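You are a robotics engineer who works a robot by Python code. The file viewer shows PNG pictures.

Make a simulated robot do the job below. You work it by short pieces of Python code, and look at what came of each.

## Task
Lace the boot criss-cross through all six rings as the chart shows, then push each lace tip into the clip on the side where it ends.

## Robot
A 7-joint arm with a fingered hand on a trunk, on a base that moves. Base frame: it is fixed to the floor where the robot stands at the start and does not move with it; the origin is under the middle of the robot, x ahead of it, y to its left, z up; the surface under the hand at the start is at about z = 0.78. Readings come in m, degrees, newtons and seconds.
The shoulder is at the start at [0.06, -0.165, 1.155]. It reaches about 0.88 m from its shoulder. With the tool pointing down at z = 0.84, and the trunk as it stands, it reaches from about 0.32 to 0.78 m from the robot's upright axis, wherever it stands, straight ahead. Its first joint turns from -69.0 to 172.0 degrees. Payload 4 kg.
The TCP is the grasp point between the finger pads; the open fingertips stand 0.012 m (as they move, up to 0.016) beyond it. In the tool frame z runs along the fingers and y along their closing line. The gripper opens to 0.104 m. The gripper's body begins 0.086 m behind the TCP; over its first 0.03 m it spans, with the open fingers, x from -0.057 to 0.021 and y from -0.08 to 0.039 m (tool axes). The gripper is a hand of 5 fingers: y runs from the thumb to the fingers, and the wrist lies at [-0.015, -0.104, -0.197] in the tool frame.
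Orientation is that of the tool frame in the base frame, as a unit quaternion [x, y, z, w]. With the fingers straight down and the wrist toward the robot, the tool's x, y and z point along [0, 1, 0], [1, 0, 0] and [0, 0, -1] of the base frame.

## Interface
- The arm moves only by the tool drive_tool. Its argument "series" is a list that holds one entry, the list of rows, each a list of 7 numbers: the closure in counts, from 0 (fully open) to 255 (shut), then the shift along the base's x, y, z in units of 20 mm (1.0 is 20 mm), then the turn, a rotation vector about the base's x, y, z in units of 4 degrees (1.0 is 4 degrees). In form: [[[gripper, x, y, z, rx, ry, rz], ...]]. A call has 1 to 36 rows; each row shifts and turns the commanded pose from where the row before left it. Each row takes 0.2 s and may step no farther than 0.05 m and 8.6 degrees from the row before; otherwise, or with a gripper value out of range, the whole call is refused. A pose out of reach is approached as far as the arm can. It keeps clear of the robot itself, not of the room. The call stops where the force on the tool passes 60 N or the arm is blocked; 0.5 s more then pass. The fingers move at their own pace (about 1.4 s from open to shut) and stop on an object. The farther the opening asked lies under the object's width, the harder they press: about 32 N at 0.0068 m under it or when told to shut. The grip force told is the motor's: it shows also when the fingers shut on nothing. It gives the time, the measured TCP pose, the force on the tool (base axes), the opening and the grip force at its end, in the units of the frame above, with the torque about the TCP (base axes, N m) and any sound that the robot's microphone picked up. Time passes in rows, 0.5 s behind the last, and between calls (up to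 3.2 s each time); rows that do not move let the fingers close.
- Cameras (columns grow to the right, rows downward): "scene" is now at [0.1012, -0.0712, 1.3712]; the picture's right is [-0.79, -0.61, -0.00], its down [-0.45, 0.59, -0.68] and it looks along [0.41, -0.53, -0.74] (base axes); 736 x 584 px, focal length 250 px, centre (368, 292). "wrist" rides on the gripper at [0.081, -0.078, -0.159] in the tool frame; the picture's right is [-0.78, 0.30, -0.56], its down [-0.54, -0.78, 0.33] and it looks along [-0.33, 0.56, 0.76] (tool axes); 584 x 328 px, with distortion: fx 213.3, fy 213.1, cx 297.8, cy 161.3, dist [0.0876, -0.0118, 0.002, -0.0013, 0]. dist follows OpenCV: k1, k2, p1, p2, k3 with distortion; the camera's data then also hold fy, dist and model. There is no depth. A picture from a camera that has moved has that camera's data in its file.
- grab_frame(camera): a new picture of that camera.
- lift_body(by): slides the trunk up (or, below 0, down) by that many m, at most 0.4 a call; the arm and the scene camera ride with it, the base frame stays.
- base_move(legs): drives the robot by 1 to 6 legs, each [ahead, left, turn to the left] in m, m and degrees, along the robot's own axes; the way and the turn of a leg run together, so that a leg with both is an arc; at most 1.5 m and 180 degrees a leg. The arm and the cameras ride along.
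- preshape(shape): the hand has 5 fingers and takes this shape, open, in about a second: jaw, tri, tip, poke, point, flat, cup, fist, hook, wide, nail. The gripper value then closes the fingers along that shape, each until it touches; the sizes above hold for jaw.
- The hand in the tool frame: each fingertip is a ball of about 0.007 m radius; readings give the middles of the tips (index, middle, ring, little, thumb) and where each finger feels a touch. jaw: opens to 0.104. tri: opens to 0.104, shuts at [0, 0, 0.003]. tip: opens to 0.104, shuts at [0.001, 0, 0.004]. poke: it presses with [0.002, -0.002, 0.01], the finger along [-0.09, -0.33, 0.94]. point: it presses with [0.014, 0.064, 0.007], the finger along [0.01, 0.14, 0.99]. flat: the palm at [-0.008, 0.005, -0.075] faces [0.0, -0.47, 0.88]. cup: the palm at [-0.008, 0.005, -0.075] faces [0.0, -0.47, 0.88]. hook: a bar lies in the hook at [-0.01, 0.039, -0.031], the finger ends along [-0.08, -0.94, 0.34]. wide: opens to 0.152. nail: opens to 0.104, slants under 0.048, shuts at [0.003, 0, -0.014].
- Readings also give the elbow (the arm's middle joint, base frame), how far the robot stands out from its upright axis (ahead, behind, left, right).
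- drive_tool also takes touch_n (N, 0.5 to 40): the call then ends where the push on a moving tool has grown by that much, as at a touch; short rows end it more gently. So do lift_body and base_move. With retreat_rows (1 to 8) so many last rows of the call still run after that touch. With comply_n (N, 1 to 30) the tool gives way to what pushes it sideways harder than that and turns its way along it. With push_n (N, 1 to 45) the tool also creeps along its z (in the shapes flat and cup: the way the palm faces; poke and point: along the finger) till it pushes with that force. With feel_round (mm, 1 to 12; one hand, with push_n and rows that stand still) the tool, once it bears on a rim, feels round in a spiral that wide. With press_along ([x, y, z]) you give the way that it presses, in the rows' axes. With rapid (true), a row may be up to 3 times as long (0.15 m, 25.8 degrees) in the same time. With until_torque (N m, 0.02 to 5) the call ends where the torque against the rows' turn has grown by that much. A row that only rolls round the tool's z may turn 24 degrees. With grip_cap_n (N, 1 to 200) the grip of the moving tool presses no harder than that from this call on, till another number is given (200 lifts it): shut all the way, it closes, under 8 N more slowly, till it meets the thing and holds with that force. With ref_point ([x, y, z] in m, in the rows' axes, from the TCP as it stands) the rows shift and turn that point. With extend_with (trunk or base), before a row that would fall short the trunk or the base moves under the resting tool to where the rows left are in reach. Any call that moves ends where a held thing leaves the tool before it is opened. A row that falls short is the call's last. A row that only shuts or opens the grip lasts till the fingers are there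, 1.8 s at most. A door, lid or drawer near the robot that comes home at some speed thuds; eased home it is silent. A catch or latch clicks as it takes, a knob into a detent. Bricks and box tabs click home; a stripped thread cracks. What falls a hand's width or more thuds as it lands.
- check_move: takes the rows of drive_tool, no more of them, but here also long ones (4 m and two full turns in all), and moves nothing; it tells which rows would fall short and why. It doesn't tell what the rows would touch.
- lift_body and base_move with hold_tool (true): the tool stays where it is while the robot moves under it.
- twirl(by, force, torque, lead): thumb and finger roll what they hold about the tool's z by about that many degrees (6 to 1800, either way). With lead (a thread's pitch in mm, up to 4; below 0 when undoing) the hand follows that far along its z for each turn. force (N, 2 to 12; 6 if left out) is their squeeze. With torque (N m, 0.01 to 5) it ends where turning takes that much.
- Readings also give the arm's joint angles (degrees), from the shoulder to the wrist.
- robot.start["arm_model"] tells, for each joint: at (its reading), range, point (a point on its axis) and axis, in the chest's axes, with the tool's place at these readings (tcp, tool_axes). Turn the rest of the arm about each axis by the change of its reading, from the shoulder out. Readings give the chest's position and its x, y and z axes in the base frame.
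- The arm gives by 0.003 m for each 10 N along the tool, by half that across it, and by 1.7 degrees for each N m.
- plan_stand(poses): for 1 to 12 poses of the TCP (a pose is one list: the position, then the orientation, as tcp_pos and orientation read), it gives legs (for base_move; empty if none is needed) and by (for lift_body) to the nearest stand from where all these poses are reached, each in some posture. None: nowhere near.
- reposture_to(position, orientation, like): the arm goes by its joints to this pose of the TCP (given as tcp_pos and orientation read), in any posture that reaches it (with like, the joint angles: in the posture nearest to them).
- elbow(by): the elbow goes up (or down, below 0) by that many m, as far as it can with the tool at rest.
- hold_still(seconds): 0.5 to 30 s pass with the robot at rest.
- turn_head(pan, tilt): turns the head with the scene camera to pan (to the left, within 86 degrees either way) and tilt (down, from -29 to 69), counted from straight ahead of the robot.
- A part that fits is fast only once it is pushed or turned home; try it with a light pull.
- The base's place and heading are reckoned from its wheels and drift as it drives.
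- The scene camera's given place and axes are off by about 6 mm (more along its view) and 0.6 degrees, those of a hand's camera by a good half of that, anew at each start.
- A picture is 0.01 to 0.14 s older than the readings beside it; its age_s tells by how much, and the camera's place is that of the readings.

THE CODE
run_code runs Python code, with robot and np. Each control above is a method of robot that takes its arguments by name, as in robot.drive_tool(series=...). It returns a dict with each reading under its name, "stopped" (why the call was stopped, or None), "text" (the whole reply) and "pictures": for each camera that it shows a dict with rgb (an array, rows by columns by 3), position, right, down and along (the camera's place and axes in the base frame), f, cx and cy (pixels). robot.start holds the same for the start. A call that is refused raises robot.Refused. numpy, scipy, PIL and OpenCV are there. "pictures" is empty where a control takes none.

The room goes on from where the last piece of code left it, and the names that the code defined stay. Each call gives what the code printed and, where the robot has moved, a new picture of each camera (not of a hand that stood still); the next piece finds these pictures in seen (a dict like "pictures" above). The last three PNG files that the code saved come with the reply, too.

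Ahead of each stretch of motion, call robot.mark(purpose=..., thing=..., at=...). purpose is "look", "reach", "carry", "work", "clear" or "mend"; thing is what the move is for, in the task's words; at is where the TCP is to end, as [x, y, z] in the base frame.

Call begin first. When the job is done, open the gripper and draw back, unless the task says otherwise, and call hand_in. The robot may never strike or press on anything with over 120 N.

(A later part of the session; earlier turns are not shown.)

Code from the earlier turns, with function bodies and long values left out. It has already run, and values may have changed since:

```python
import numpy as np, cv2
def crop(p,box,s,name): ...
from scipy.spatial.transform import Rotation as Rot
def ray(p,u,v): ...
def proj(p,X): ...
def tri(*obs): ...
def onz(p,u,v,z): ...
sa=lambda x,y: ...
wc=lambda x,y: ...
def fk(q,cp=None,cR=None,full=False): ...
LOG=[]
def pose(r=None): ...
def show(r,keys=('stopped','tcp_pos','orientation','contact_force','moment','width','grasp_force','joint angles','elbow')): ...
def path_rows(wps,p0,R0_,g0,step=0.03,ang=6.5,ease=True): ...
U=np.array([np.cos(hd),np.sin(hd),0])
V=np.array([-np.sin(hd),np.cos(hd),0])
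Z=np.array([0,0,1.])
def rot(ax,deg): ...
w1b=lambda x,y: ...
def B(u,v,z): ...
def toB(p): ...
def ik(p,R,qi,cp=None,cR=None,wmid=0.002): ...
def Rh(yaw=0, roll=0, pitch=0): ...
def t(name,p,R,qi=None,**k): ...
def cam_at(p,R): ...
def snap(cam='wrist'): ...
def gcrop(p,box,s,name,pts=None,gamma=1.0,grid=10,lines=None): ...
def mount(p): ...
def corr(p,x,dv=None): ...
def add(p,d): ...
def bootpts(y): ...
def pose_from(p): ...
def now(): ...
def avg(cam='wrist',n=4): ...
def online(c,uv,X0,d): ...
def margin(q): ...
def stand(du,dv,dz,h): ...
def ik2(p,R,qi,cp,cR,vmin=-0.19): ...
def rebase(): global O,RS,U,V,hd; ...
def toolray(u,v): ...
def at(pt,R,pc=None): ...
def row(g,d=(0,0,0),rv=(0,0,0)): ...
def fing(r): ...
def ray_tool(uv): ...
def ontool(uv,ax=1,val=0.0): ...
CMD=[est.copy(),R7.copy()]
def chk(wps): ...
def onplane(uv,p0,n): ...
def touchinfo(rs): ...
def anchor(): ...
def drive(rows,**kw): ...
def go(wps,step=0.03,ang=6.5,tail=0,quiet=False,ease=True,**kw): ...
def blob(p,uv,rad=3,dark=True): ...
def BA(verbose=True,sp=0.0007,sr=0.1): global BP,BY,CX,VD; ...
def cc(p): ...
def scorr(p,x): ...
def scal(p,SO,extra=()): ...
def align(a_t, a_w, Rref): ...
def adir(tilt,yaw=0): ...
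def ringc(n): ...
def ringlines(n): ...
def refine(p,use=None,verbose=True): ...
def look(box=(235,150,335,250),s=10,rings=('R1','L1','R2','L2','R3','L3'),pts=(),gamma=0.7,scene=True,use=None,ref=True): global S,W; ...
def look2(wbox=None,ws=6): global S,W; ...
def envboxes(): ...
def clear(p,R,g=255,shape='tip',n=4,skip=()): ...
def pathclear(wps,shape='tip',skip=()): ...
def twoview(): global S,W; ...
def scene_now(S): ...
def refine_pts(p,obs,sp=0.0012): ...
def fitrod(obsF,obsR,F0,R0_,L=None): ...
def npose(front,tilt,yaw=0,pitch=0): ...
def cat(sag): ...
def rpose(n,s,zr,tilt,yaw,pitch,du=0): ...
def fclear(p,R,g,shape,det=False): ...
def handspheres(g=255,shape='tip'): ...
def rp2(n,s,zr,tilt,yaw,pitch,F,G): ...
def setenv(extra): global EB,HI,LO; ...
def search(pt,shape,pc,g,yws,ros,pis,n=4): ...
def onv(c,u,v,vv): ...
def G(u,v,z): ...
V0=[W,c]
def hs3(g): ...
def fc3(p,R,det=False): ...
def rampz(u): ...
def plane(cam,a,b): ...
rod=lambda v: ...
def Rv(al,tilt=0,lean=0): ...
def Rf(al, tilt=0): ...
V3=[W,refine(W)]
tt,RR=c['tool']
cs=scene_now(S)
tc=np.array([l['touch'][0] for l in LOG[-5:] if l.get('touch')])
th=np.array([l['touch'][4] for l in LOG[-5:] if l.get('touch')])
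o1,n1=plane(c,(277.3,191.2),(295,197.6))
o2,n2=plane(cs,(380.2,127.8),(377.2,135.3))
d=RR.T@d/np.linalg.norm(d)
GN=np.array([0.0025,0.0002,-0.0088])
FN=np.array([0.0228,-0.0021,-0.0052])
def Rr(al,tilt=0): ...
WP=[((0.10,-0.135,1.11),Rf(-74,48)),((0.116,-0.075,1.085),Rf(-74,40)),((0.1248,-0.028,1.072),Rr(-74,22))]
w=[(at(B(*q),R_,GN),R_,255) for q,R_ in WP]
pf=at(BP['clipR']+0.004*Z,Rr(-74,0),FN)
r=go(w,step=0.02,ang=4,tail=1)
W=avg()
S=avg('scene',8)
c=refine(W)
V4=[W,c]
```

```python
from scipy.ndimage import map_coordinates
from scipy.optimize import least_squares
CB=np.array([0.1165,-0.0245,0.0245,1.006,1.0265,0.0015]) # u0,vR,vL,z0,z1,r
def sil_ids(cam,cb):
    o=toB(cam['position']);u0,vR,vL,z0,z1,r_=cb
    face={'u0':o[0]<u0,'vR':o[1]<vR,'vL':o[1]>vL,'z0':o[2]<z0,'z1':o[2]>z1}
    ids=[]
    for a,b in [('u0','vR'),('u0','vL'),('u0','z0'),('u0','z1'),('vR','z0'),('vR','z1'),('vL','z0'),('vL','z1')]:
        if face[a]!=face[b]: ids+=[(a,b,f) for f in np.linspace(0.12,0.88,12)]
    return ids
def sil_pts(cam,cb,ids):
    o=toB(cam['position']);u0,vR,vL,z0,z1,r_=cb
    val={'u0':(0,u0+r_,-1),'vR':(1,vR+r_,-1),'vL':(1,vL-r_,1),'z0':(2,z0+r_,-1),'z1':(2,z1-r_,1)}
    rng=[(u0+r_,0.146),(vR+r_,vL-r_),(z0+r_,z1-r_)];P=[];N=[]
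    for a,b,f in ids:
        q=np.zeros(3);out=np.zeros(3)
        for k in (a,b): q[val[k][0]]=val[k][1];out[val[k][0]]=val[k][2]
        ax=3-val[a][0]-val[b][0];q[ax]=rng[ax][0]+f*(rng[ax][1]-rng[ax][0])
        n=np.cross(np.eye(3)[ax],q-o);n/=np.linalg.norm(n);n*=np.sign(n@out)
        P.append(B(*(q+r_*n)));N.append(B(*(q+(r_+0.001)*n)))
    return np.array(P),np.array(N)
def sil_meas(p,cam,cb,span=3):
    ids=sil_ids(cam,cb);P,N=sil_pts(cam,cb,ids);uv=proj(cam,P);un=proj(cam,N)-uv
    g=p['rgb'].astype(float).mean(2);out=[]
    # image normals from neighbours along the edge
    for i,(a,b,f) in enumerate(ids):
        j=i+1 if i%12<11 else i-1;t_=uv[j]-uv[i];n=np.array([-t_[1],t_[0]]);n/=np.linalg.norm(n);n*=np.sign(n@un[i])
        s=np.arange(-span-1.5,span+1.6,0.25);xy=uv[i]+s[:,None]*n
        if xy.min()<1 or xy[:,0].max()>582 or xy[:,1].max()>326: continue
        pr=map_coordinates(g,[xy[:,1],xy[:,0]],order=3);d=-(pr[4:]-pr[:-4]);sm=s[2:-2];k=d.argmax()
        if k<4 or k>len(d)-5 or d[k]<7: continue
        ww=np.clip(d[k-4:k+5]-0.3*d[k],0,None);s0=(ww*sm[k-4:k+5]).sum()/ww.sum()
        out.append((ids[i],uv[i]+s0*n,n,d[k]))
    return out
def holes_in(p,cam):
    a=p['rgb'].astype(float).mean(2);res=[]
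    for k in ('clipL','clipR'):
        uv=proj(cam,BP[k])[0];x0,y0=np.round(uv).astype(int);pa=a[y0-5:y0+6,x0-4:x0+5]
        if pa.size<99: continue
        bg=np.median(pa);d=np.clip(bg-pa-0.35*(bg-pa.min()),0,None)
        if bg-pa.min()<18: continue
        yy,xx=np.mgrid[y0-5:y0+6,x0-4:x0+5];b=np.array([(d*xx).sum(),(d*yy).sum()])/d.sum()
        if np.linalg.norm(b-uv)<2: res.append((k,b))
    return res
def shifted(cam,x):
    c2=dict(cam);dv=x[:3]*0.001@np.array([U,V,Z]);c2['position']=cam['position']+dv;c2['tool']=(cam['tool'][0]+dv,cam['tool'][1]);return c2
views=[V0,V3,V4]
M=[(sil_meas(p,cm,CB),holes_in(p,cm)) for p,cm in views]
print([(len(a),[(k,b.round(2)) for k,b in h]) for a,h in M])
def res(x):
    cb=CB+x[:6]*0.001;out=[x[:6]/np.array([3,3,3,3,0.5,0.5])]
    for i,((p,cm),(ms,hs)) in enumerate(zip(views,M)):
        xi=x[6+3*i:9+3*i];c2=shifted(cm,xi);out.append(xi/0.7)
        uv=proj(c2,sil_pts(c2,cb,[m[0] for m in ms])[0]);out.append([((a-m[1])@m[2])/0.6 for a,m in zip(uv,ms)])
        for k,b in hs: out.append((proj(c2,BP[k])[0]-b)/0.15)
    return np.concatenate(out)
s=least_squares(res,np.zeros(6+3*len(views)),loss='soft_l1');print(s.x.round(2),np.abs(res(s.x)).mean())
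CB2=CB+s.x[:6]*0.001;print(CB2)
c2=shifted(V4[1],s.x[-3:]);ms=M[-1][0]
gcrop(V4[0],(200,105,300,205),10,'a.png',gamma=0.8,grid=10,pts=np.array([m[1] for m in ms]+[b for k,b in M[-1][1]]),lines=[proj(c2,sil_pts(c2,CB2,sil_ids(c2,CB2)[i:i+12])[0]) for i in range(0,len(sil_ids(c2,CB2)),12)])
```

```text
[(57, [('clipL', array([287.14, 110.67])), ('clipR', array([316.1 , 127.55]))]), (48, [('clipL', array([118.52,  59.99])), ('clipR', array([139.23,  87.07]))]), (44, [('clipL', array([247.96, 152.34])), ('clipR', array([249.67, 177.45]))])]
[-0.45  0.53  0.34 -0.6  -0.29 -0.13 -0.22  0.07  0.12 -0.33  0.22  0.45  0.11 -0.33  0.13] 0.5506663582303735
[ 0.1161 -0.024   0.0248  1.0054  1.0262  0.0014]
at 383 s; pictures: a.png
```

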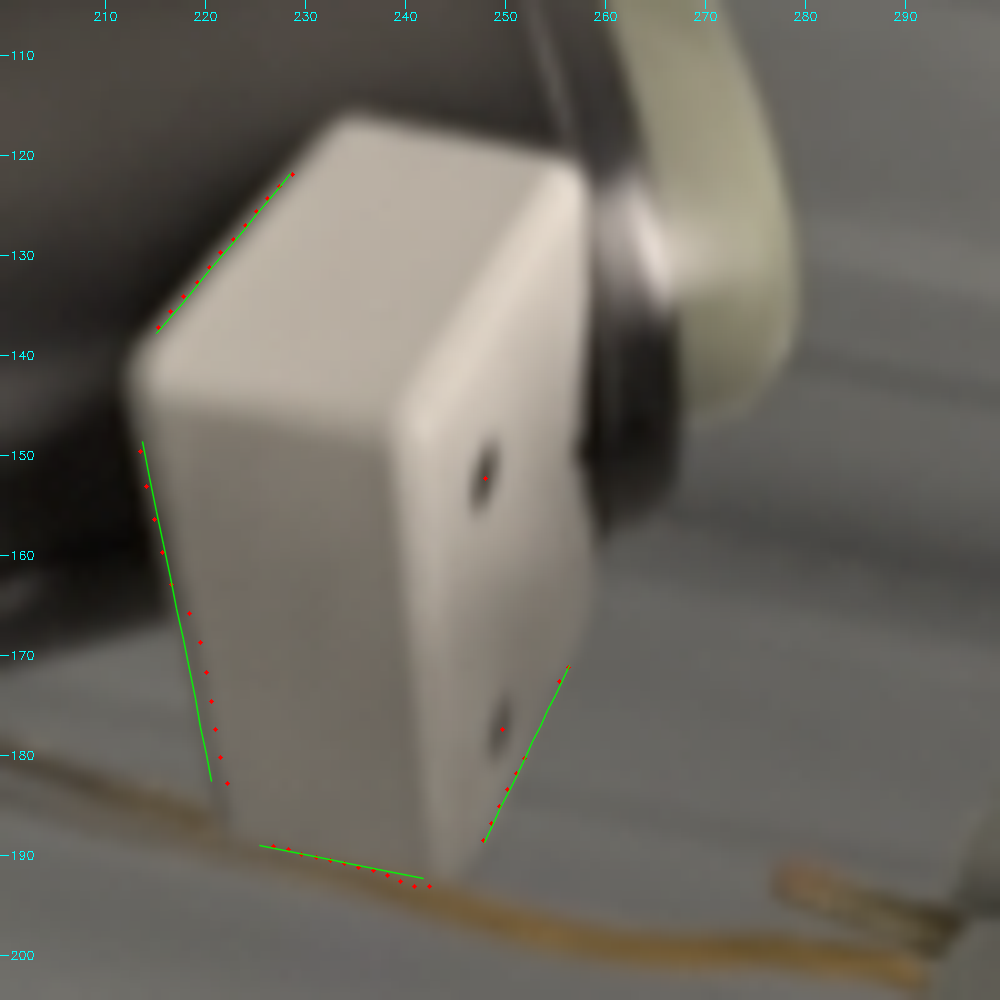

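```python
CB=CB2.copy();tt,RR=c2['tool'];off=tt-CMD[0];print(off@np.array([U,V,Z]).T,toB(tt+RR@FN),Rot.from_matrix(RR@CMD[1].T).as_rotvec(degrees=True))
R=Rr(-74,0)
w=[(at(BP['clipR']+0.013*Z,Rr(-74,6),FN)-off,Rr(-74,6),255),(at(BP['clipR']+0.0045*Z,R,FN)-off,R,255)]
r=go(w,step=0.005,ang=3.5,tail=1,touch_n=3)
print(r['fingertips'][0],r['fingertips'][4],r.get('touch'))
W=avg(n=8);c=refine(W);tt,RR=c['tool'];print(toB(tt+RR@FN),toB(cc(W)['tool'][0]+RR@FN),toB(c['position']))
gcrop(W,(225,130,335,240),9,'a.png',gamma=0.7,grid=10,pts=proj(c,np.array([BP['clipL'],BP['clipR'],tt+RR@FN])),lines=[proj(c,sil_pts(c,CB,sil_ids(c,CB)[i:i+12])[0]) for i in range(0,len(sil_ids(c,CB)),12)]+[proj(c,ringlines(n)) for n in ('L3','R3')])
gcrop(W,(0,60,340,328),3,'b.png',gamma=0.7,grid=20,lines=[proj(c,ringlines(n)) for n in ('L3','R3','L2','R2','L1')])
```

```text
[ 0.0004 -0.0006 -0.0021] [ 0.123  -0.0212  1.0506] [-0.2231  0.1082  0.0081]
{'stopped': None, 'tcp_pos': [0.5503, -0.5139, 1.0562], 'orientation': [0.551, 0.529, -0.413, 0.496], 'contact_force': [0.1, -0.1, 0.2], 'moment': [0.01, -0.02, 0.02], 'width': 0.0001, 'grasp_force': 4.8, 'joint angles': [75.6, 76.3, -84.9, 111.2, -3.5, -83.7, 17.5], 'elbow': [0.1567, -0.4919, 1.1356]}
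{'touch': [[0.0033, 0.0008, -0.0077], None, None, None, [0.0032, -0.0022, -0.0083]], "joints allow a turn about the tool's z of": [190.0, -170.0]}
reading-cmd mm [-0.2  1.8  1.3] at [ 0.1267 -0.0218  1.0549]
[0.0038, 0.0058, -0.0136] [0.0029, -0.007, -0.0156] [[0.0033, 0.0008, -0.0077], None, None, None, [0.0032, -0.0022, -0.0083]]
view shift uvz mm [-0.1 -0.8  0.3] holes 0
[ 0.1236 -0.0123  1.0332] [ 0.1237 -0.0115  1.033 ] [0.0121 0.123  0.9929]
at 385 s; pictures: scene, wrist, a.png, b.png
```

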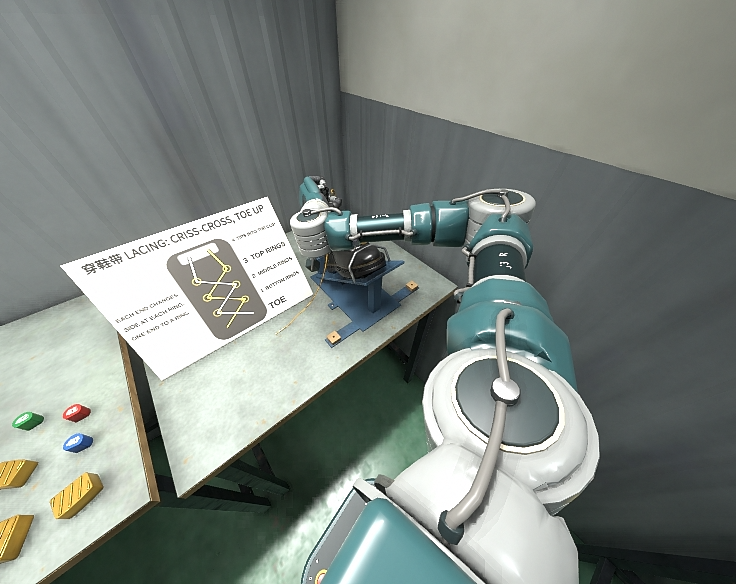

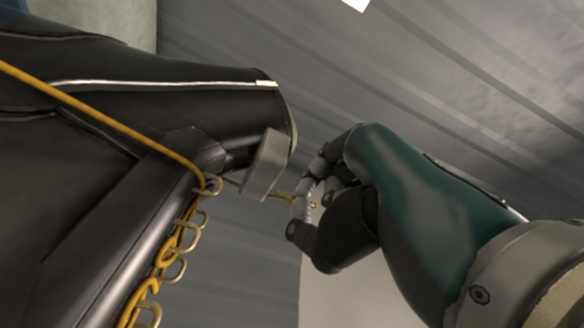

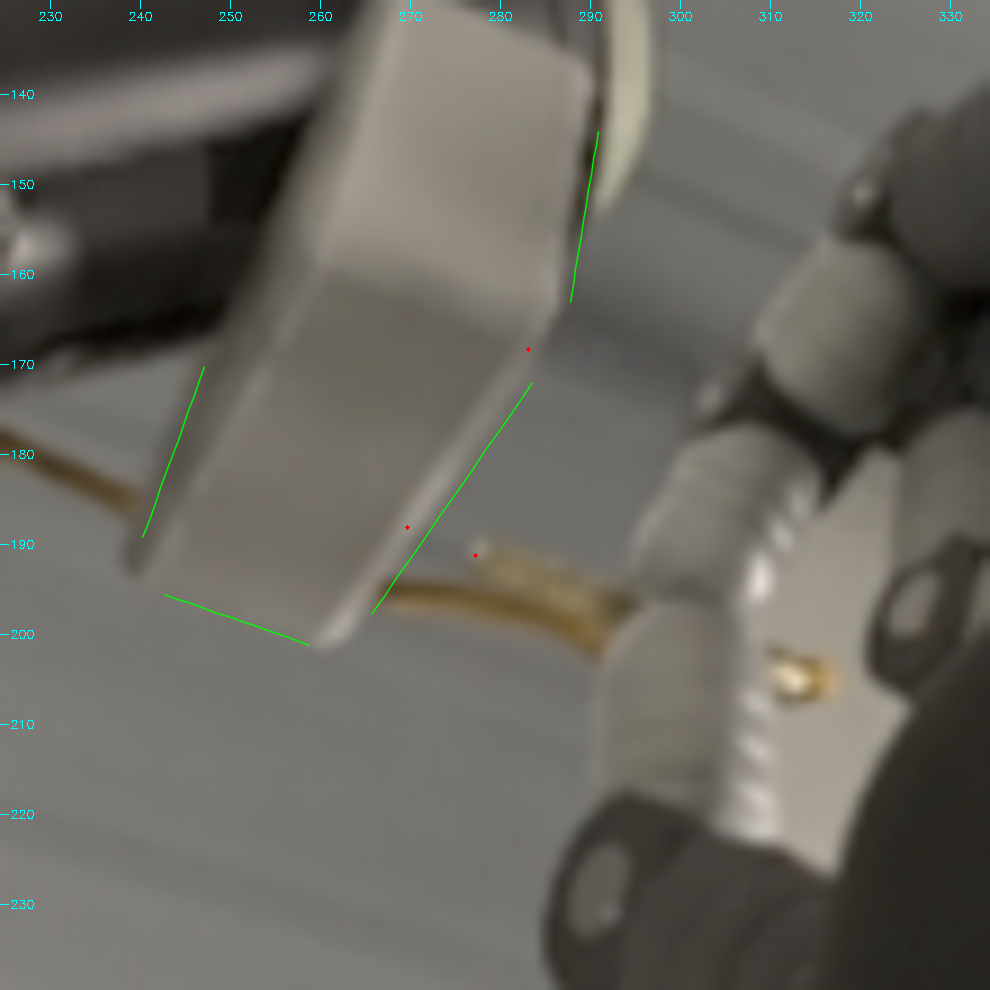

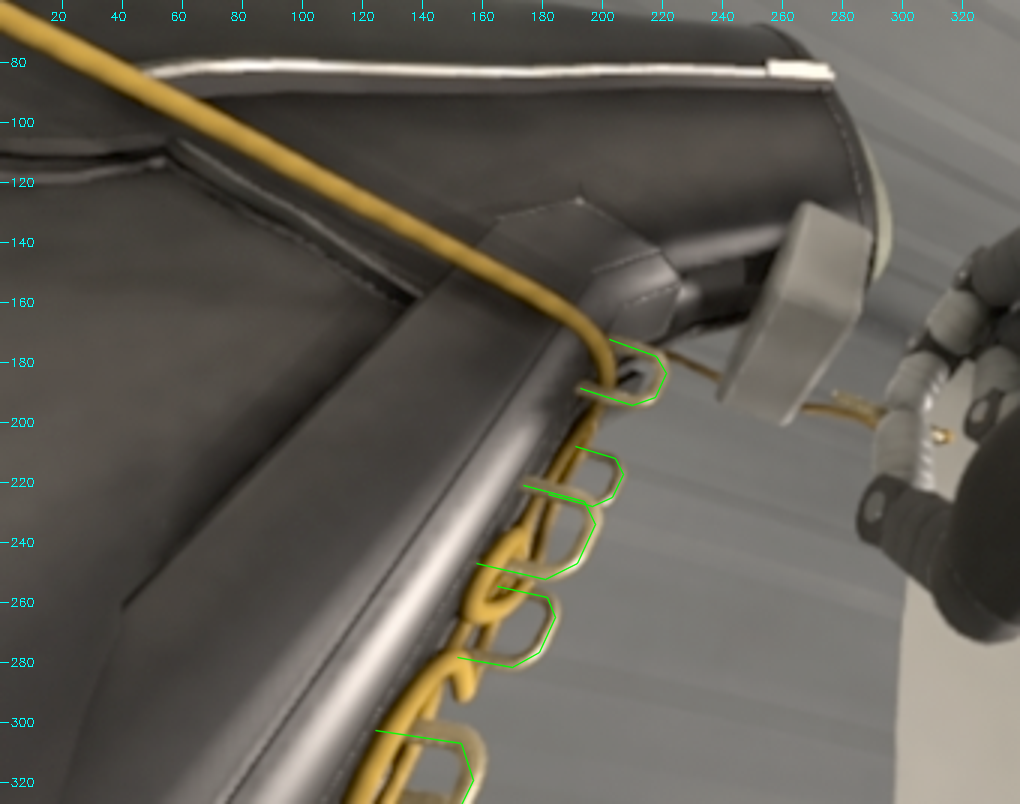

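```python
from scipy.ndimage import gaussian_filter
from scipy.optimize import minimize
def side_fit(W,use=('L3','R3','L2','R2'),verbose=True):
    c0=cc(W);a=W['rgb'].astype(float);g=gaussian_filter(a.mean(2),0.5)
    ch=a[...,0]-a[...,2];ch=gaussian_filter(ch,0.7)-gaussian_filter(ch,3)
    pts=[]
    for n in use:
        L=np.array(ringlines(n))
        for i in range(5): pts+=[L[i]+(L[i+1]-L[i])*f for f in ((0.6,0.9) if i==0 else (0.1,0.4) if i==4 else (0.25,0.75))]
    pts=np.array(pts);ids=[i for i in sil_ids(c0,CB) if i[:2] in (('u0','z1'),('vL','z1'),('u0','vR'),('vR','z1'),('u0','vL'))]
    def cost(x,det=False):
        c=corr(W,CX,np.r_[x[:3]*0.001@np.array([U,V,Z]),np.radians(x[3:]*0.1)]);uv=proj(c,pts)
        e1=-np.sum(np.clip(map_coordinates(ch,[uv[:,1],uv[:,0]],order=1,mode='nearest'),-5,12))/8
        P,N=sil_pts(c,CB,ids);uv=proj(c,P);n=proj(c,N)-uv;n/=np.linalg.norm(n,axis=1)[:,None]
        i_=map_coordinates(g,[(uv-0.8*n)[:,1],(uv-0.8*n)[:,0]],order=3);o_=map_coordinates(g,[(uv+0.8*n)[:,1],(uv+0.8*n)[:,0]],order=3)
        e2=-np.sum(np.sqrt(np.clip(i_-o_,0,None)+1))/2
        if det: return c,e1,e2
        return e1+e2+0.5*np.sum((x[:3]/1.0)**2)+0.5*np.sum(x[3:]**2)
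    s=minimize(cost,np.zeros(6),method='Powell',options={'xtol':0.02,'ftol':1e-5});c,e1,e2=cost(s.x,True)
    if verbose: print('side fit',s.x.round(2),round(e1,1),round(e2,1))
    return c
def side_show(W,c,box=(225,130,335,240),s=9,name='a.png',lo=40,hi=150):
    a=np.clip((W['rgb'].astype(float)-lo)/(hi-lo),0,1)*255;tt,RR=c['tool']
    gcrop(a.astype(np.uint8),box,s,name,grid=10,pts=proj(c,np.array([BP['clipL'],BP['clipR'],tt+RR@FN])),lines=[proj(c,sil_pts(c,CB,sil_ids(c,CB)[i:i+12])[0]) for i in range(0,len(sil_ids(c,CB)),12)]+[proj(c,ringlines(n)) for n in ('L3','R3')])
W=avg(n=14);c=side_fit(W);tt,RR=c['tool'];print(toB(tt+RR@FN),toB(BP['clipR']),(RR@(FN-GN)/np.linalg.norm(FN-GN))@np.array([U,V,Z]).T)
side_show(W,c,(195,130,315,240),8)
gcrop((np.clip((W['rgb'].astype(float)-50)/70,0,1)*255).astype(np.uint8),(232,160,302,215),14,'b.png',grid=5)
```

```text
side fit [-1.41  1.34  0.53  0.16 -0.81  0.28] -48.6 -79.2
[ 0.1223 -0.0101  1.0335] [ 0.1248 -0.0135  1.0267] [ 0.0024 -0.007  -1.    ]
at 385 s; pictures: a.png, b.png
```

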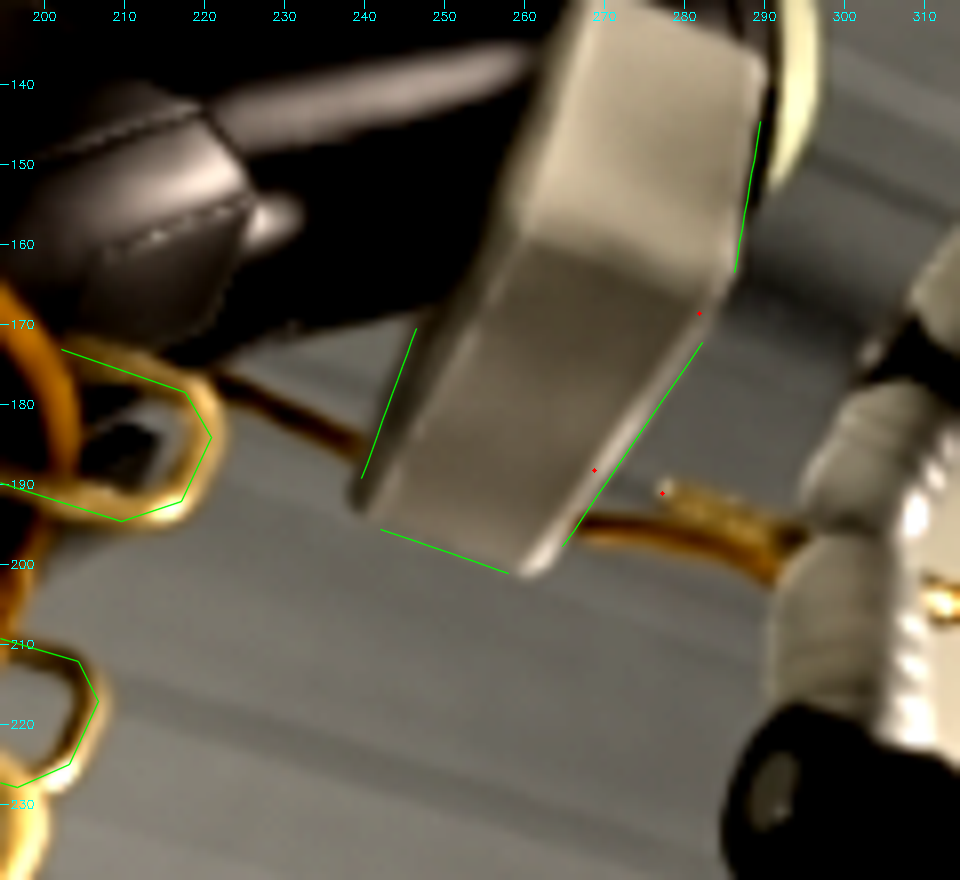

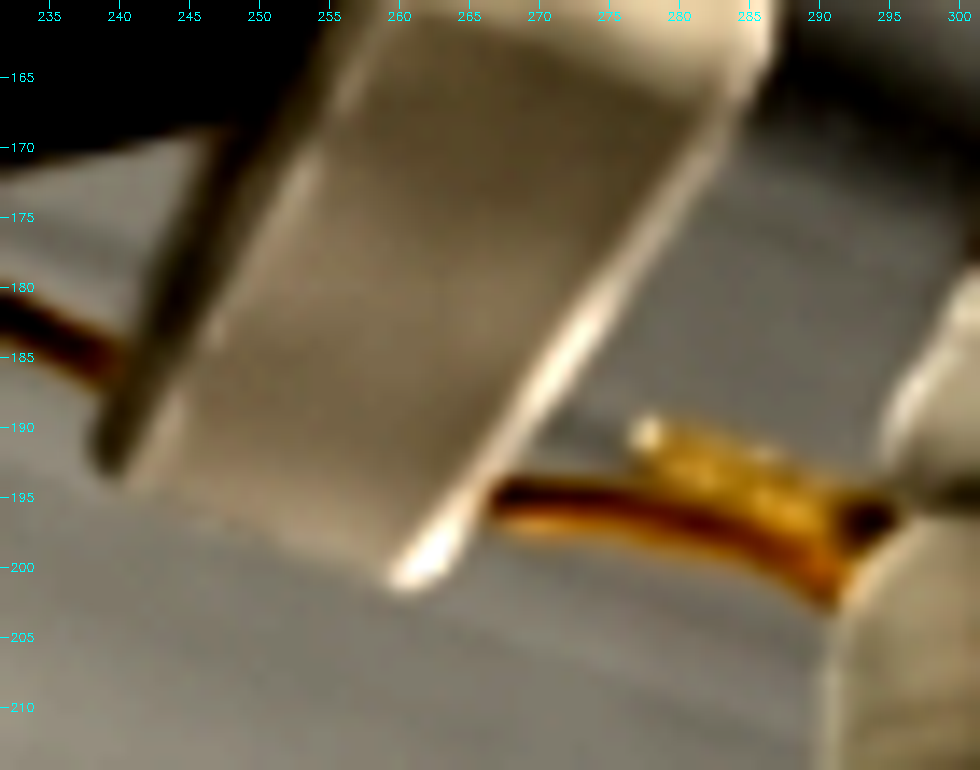

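```python
robot.mark(purpose='work',thing='push the right lace tip into the clip',at=list(map(float,at(BP['clipR']-0.012*Z,CMD[1],FN))))
R=CMD[1].copy()
r=go([(CMD[0]+0.0014*U-0.0018*V-0.003*Z,R,255)],step=0.0015,tail=2,grip_cap_n=10)
print(r['fingertips'][0],r['fingertips'][4],r.get('touch'))
W=avg(n=14);c=side_fit(W);tt,RR=c['tool'];print(toB(tt+RR@FN),toB(refine(W)['tool'][0]+RR@FN),toB(cc(W)['tool'][0]+RR@FN))
side_show(W,c,(195,130,315,240),8)
gcrop((np.clip((W['rgb'].astype(float)-50)/70,0,1)*255).astype(np.uint8),(252,170,322,220),14,'b.png',grid=5)
```

```text
{'stopped': None, 'tcp_pos': [0.5507, -0.5185, 1.0532], 'orientation': [0.552, 0.529, -0.412, 0.496], 'contact_force': [0.1, 0.1, -0.2], 'moment': [-0.03, -0.01, 0.04], 'width': 0.0001, 'grasp_force': 10.1, 'joint angles': [75.2, 76.3, -84.9, 110.4, -3.7, -83.0, 17.9], 'elbow': [0.1582, -0.4888, 1.1365]}
{'mean force': [0.15, -0.09, -0.05], 'touch': [[0.003, 0.0014, -0.0092], None, None, None, [0.0034, -0.0021, -0.0076]], "joints allow a turn about the tool's z of": [190.0, -170.0]}
reading-cmd mm [-0.8 -0.7  1.3] at [ 0.1281 -0.0236  1.0519]
[0.0035, 0.0054, -0.0135] [0.0029, -0.007, -0.0156] [[0.003, 0.0014, -0.0092], None, None, None, [0.0034, -0.0021, -0.0076]]
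side fit [-0.74  2.57 -0.19  0.19 -0.92  0.54] -46.4 -69.5
view shift uvz mm [-0.2  1.2 -0.8] holes 0
[ 0.1248 -0.0134  1.0304] [ 0.1253 -0.0148  1.0298] [ 0.1255 -0.016   1.0306]
at 387 s; pictures: scene, wrist, a.png, b.png
```

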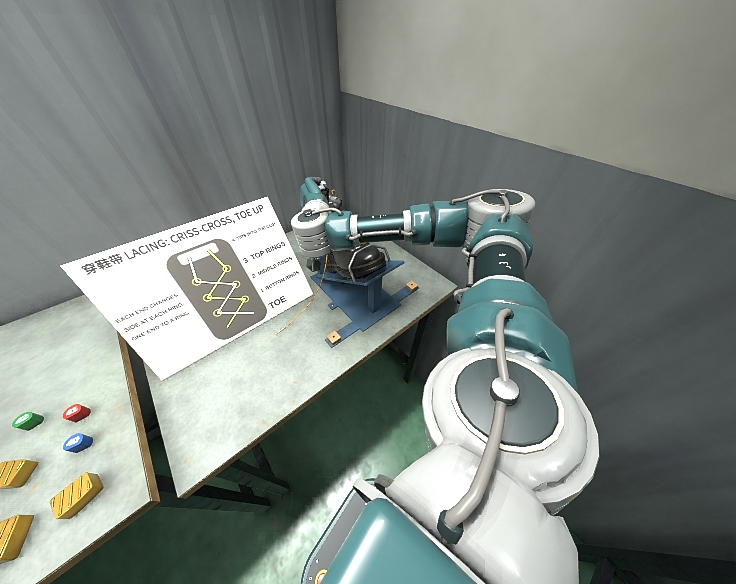

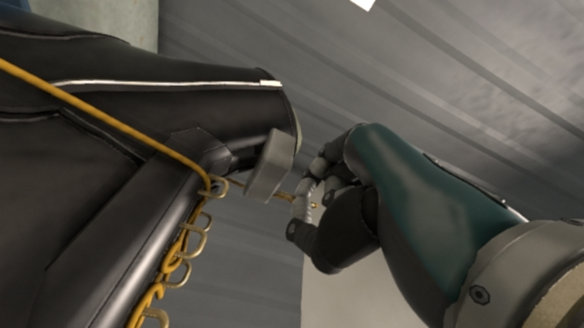

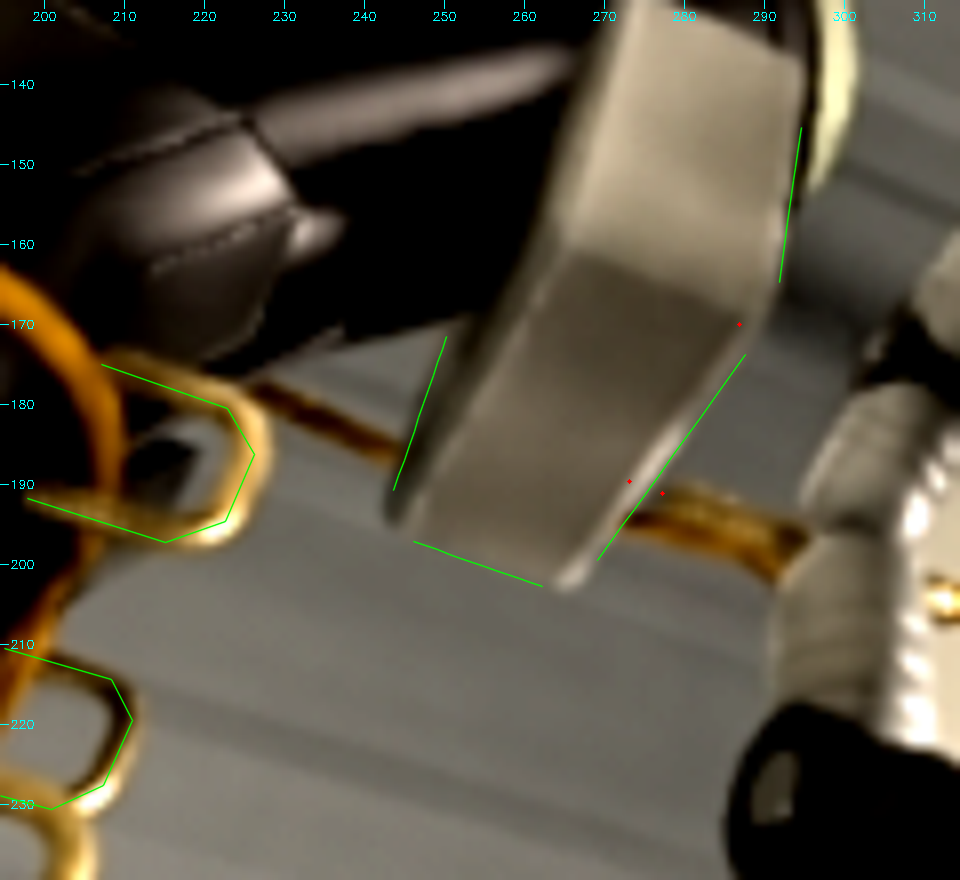

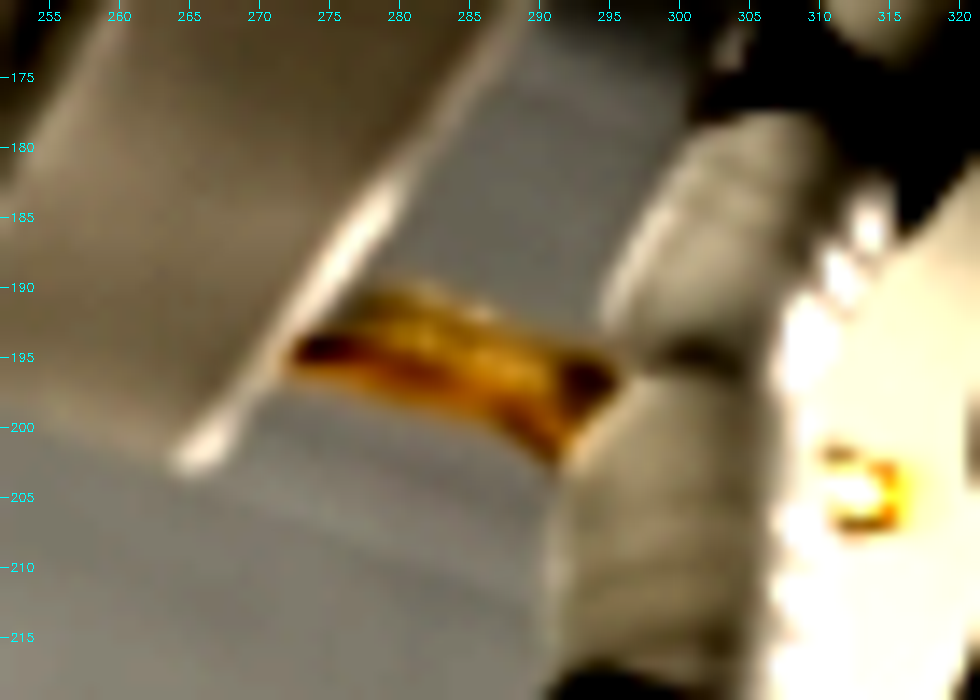

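```python
R=CMD[1].copy();z0=CMD[0][2]
r=go([(CMD[0]-0.010*Z+0.0003*V,R,255)],step=0.001,tail=2,touch_n=2.5,ease=False)
print(r['fingertips'][0],r['fingertips'][4],r.get('touch'),(CMD[0][2]-z0)*1000,r.get('sound'))
W=avg(n=14);c=side_fit(W);tt,RR=c['tool'];print(toB(tt+RR@FN),toB(refine(W)['tool'][0]+RR@FN),toB(cc(W)['tool'][0]+RR@FN))
side_show(W,c,(215,140,335,250),8)
```

```text
{'stopped': "stopped in row 10: the force on the tool changed by as much as was asked; the commanded pose now lies on the row's line, as far along as the tool got", 'tcp_pos': [0.5504, -0.518, 1.0436], 'orientation': [0.552, 0.529, -0.412, 0.496], 'contact_force': [0.1, -0.3, -0.3], 'moment': [-0.01, -0.04, -0.04], 'width': 0.0001, 'grasp_force': 9.5, 'joint angles': [74.2, 76.1, -85.3, 110.2, -4.6, -83.1, 19.1], 'elbow': [0.158, -0.4892, 1.1352]}
{'touch': [[0.0045, 0.0016, -0.008], None, None, None, [0.0014, -0.0007, -0.0073]], "joints allow a turn about the tool's z of": [190.0, -170.0], 'stopped in row 10': "the force on the tool changed by as much as was asked; the commanded pose now lies on the row's line, as far along as the tool got"}
reading-cmd mm [-0.4 -0.5 -0.3] at [ 0.1274 -0.0234  1.0439]
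[0.0037, 0.0057, -0.0129] [0.0029, -0.007, -0.0156] [[0.0045, 0.0016, -0.008], None, None, None, [0.0014, -0.0007, -0.0073]] -8.075385347388275 None
side fit [-1.23  1.67 -1.33 -0.01 -1.06  0.81] -46.2 -49.4
view shift uvz mm [-0.8  0.3 -1.7] holes 0
[ 0.1243 -0.0124  1.0211] [ 0.1247 -0.0138  1.0207] [ 0.1255 -0.0141  1.0224]
at 389 s; pictures: scene, wrist, a.png
```

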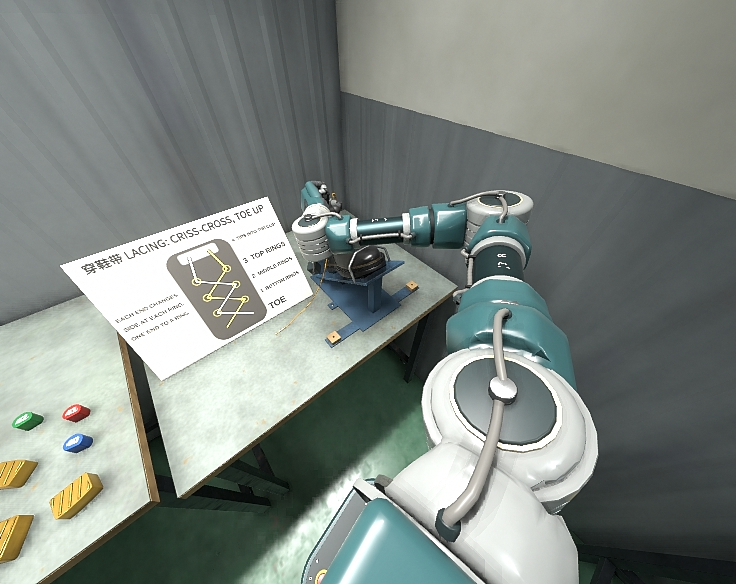

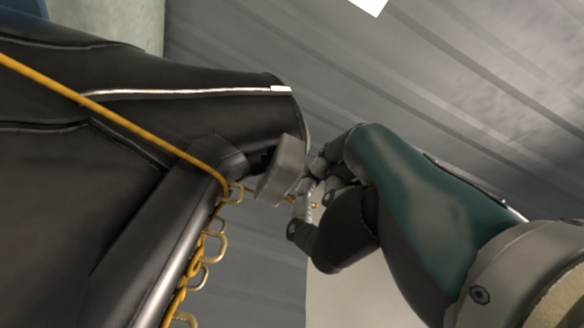

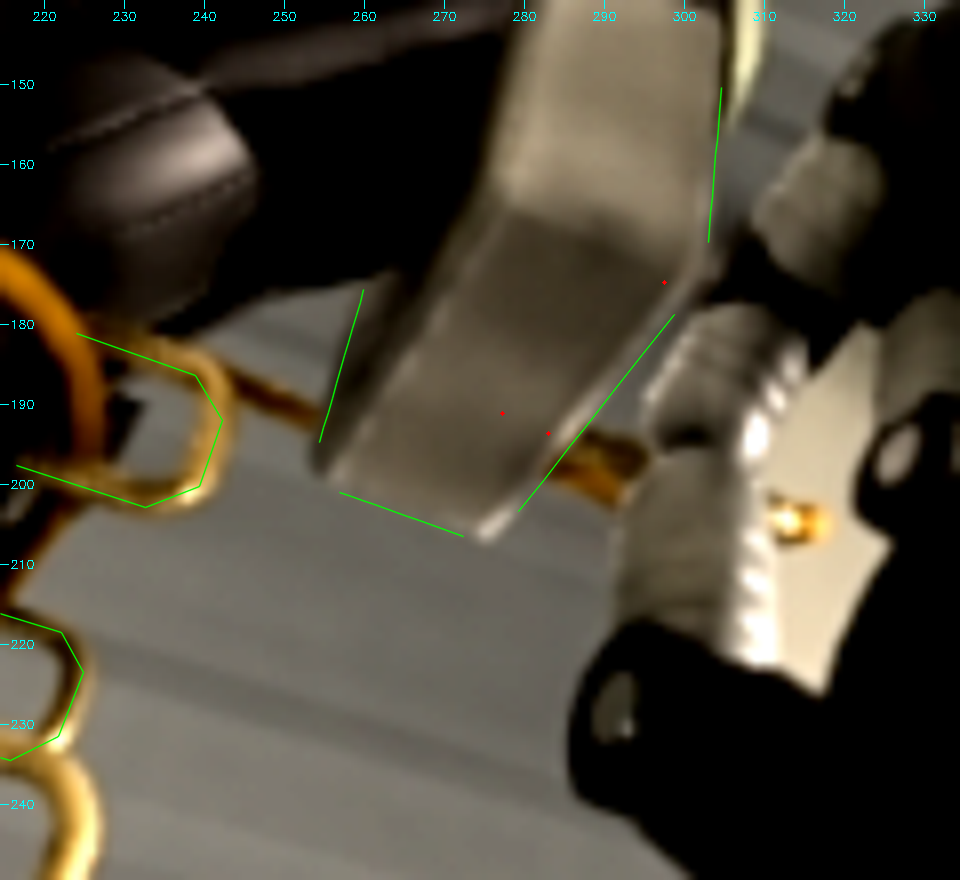

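```python
R=CMD[1].copy();z0=CMD[0][2]
r=go([(CMD[0]-0.007*Z,R,255)],step=0.001,tail=3,touch_n=8,ease=False)
print(r['text'])
print((CMD[0][2]-z0)*1000)
W=avg(n=14);c=side_fit(W);tt,RR=c['tool'];print(toB(tt+RR@FN),toB(refine(W)['tool'][0]+RR@FN),toB(cc(W)['tool'][0]+RR@FN))
side_show(W,c,(215,140,335,250),8)
```

```text
{'stopped': None, 'tcp_pos': [0.552, -0.5171, 1.0395], 'orientation': [0.552, 0.529, -0.411, 0.497], 'contact_force': [1.1, -0.1, 5.9], 'moment': [0.02, 0.02, 0.02], 'width': 0.0001, 'grasp_force': 9.1, 'joint angles': [73.6, 75.9, -85.4, 109.8, -5.2, -82.9, 19.9], 'elbow': [0.16, -0.4886, 1.1295]}
{'mean force': [0.82, -0.85, 4.83], 'touch': [[0.0033, 0.002, -0.0087], None, None, None, [0.0006, -0.0007, -0.0078]], "joints allow a turn about the tool's z of": [190.0, -170.0]}
reading-cmd mm [1.2 0.4 2.6] at [ 0.1274 -0.0234  1.0369]
time_s: 391.2
tcp_pos: [0.552, -0.5171, 1.0395]
orientation: [0.552, 0.529, -0.411, 0.497]
contact_force: [1.1, -0.1, 5.9]
mean force: [0.82, -0.85, 4.83]
moment: [0.02, 0.02, 0.02]
width: 0.0001
grasp_force: 9.1
shape: nail
fingertips: [[0.0037, 0.0057, -0.0129], [-0.008, -0.0016, -0.0587], [-0.0252, -0.004, -0.0644], [-0.0371, -0.0067, -0.0701], [0.0021, -0.0067, -0.0152]]
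touch: [[0.0033, 0.002, -0.0087], -, -, -, [0.0006, -0.0007, -0.0078]]
joint angles: [73.6, 75.9, -85.4, 109.8, -5.2, -82.9, 19.9]
elbow: [0.16, -0.4886, 1.1295]
joints allow a turn about the tool's z of: [190.0, -170.0]
trunk travel left (down, up): [-0.654, 0.256]
robot x, y, heading: [0.0019, -0.0003, 0.1]
stands out: [0.6, 0.24, 0.24, 0.561]
chest position: [0.0023, -0.0048, 1.1577]
chest axes: [[1.0, 0.0, -0.0015], [0.0, 1.0, 0.0034], [0.0015, -0.0034, 1.0]]
head pan, tilt: [-52.4, 47.3]
-6.999999999999895
side fit [ 0.45  1.5  -1.6  -0.14 -0.52  0.26] -47.0 -48.8
view shift uvz mm [ 0.7  0.5 -1.7] holes 0
[ 0.1244 -0.0125  1.0171] [ 0.1247 -0.0135  1.017 ] [ 0.124  -0.014   1.0187]
at 391 s; pictures: scene, wrist, a.png
```

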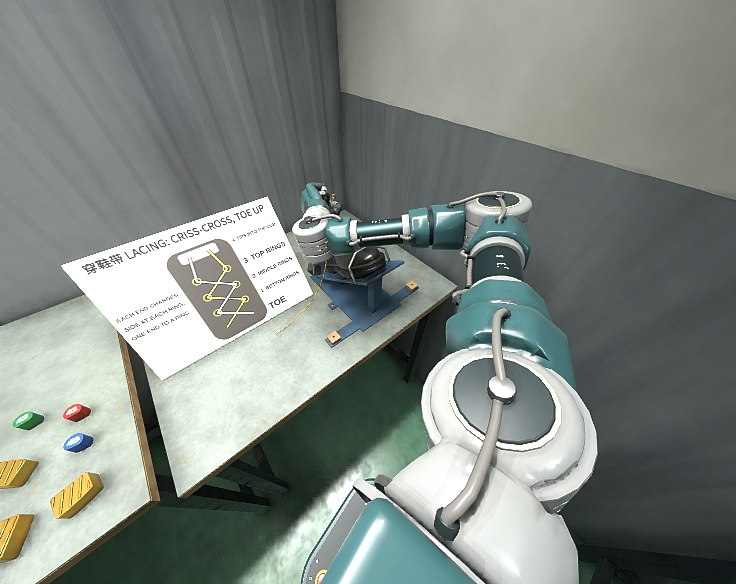

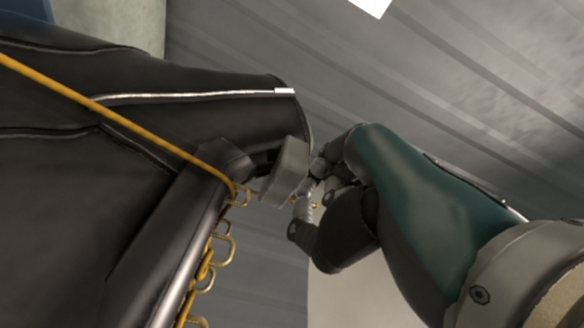

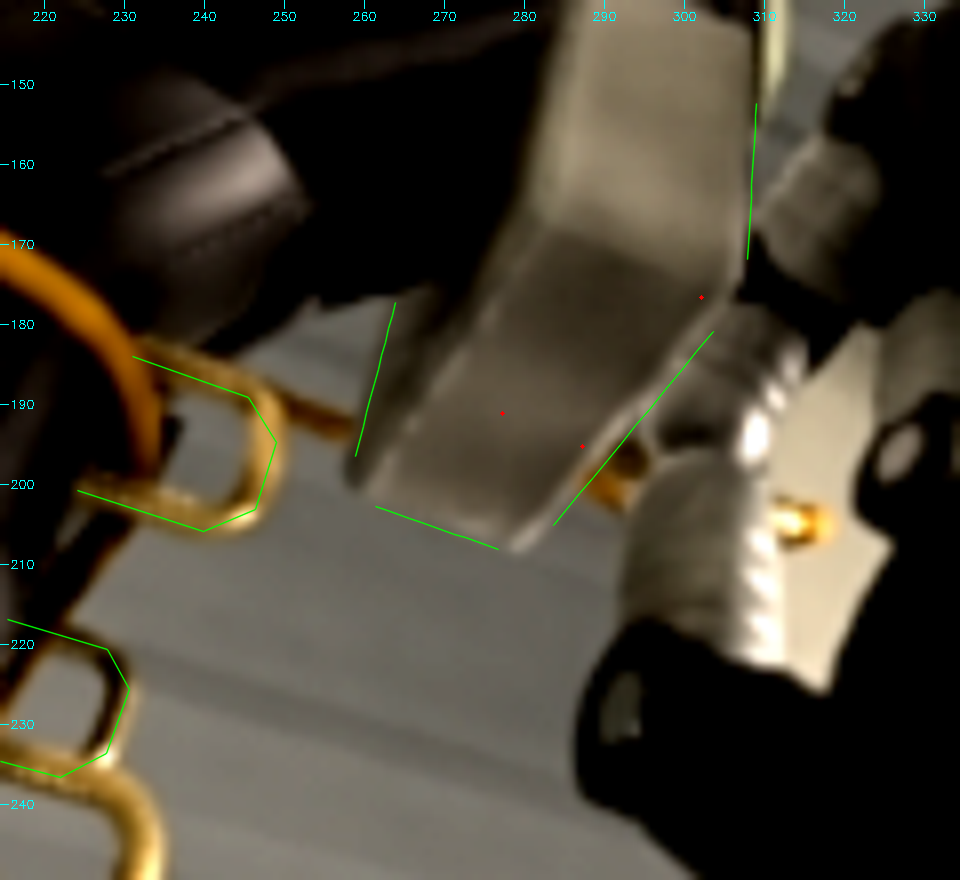

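```python
R=CMD[1].copy();z0=CMD[0][2]
r=go([(CMD[0]-0.0035*Z,R,255)],step=0.0007,tail=3,touch_n=7,ease=False,grip_cap_n=14)
print([k for k in r if 'sound' in k or 'heard' in k],(CMD[0][2]-z0)*1000)
W=avg(n=14);c=side_fit(W);tt,RR=c['tool'];print(toB(tt+RR@FN),toB(refine(W)['tool'][0]+RR@FN),toB(cc(W)['tool'][0]+RR@FN))
side_show(W,c,(215,140,335,250),8)
```

```text
{'stopped': None, 'tcp_pos': [0.5528, -0.5185, 1.0372], 'orientation': [0.551, 0.53, -0.411, 0.497], 'contact_force': [0.6, 1.6, 4.0], 'moment': [0.06, 0.01, 0.03], 'width': 0.0001, 'grasp_force': 8.7, 'joint angles': [73.2, 75.9, -85.5, 109.6, -5.4, -82.7, 20.4], 'elbow': [0.1575, -0.4907, 1.1303]}
{'mean force': [0.51, 1.17, 4.38], 'touch': [[0.0035, 0.002, -0.0077], None, None, None, [0.0001, -0.0012, -0.0082]], "joints allow a turn about the tool's z of": [190.0, -170.0], 'heard': 'snap'}
reading-cmd mm [ 2.  -1.   3.8] at [ 0.1274 -0.0234  1.0334]
['heard'] -3.5000000000000586
side fit [-1.42  0.26 -0.27 -0.14 -1.08  0.43] -49.4 -47.7
view shift uvz mm [-1.2  0.  -0.9] holes 0
[ 0.1252 -0.0139  1.0136] [ 0.1254 -0.0141  1.0129] [ 0.1266 -0.0142  1.0139]
at 393 s; pictures: scene, wrist, a.png
```

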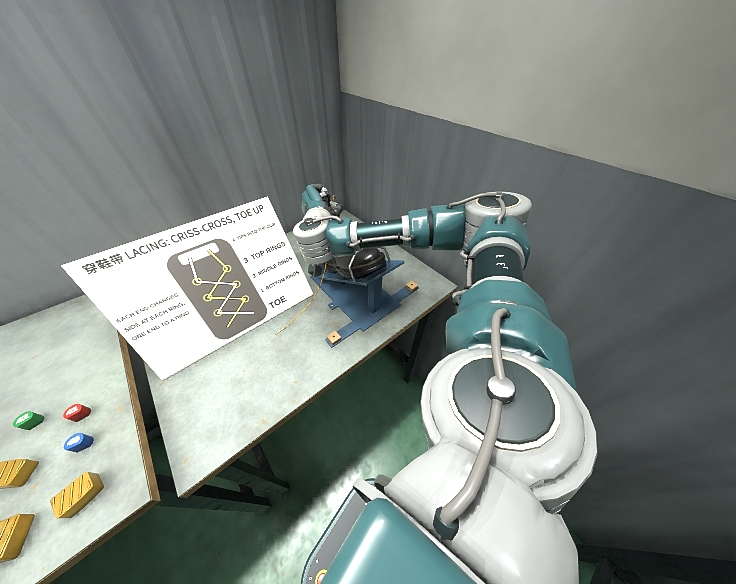

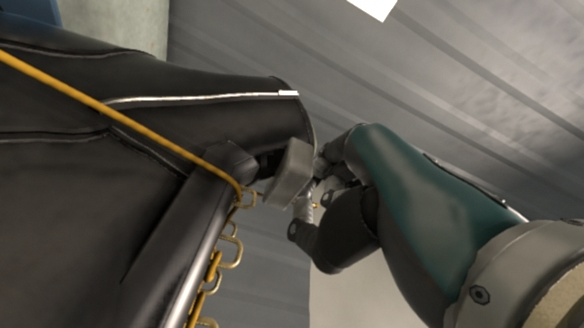

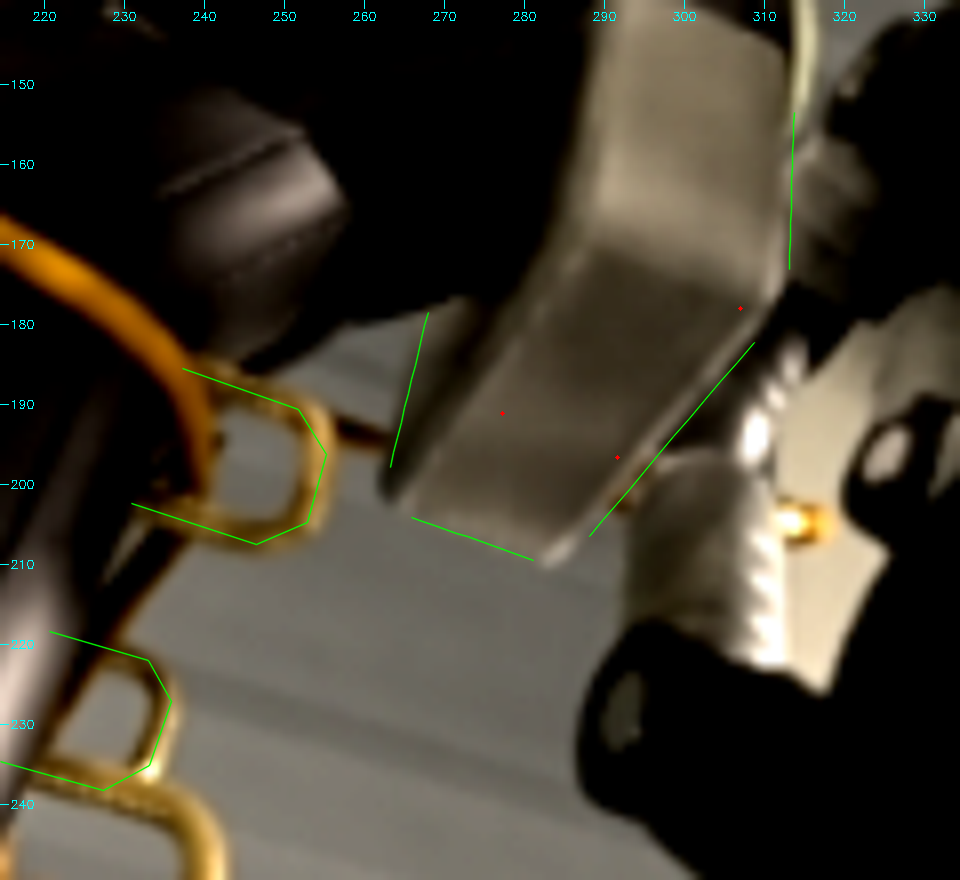

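```python
R=CMD[1].copy();zc=toB(c['tool'][0])[2]
r=drive([[255,0,0,0.10,0,0,0],[240,0,0,0.05,0,0,0],[240,0,0,0,0,0,0]])
print(r['contact_force'],r.get('touch'),r.get('heard'),r['stopped'])
r=go([(CMD[0]+0.007*Z,R,240)],step=0.003,quiet=True,tail=1)
W=avg(n=10);c=side_fit(W);tt,RR=c['tool'];print('rose',toB(tt)[2]-zc,toB(tt+RR@GN),r.get('touch'))
side_show(W,c,(235,150,335,250),10,hi=190)
```

```text
[0.2, -0.5, 0.3] None None None
side fit [-0.97  2.07 -0.11  0.22 -1.15  0.62] -46.4 -55.4
rose 0.008595672835891355 [ 0.1243 -0.0127  1.0429] None
at 396 s; pictures: scene, wrist, a.png
```

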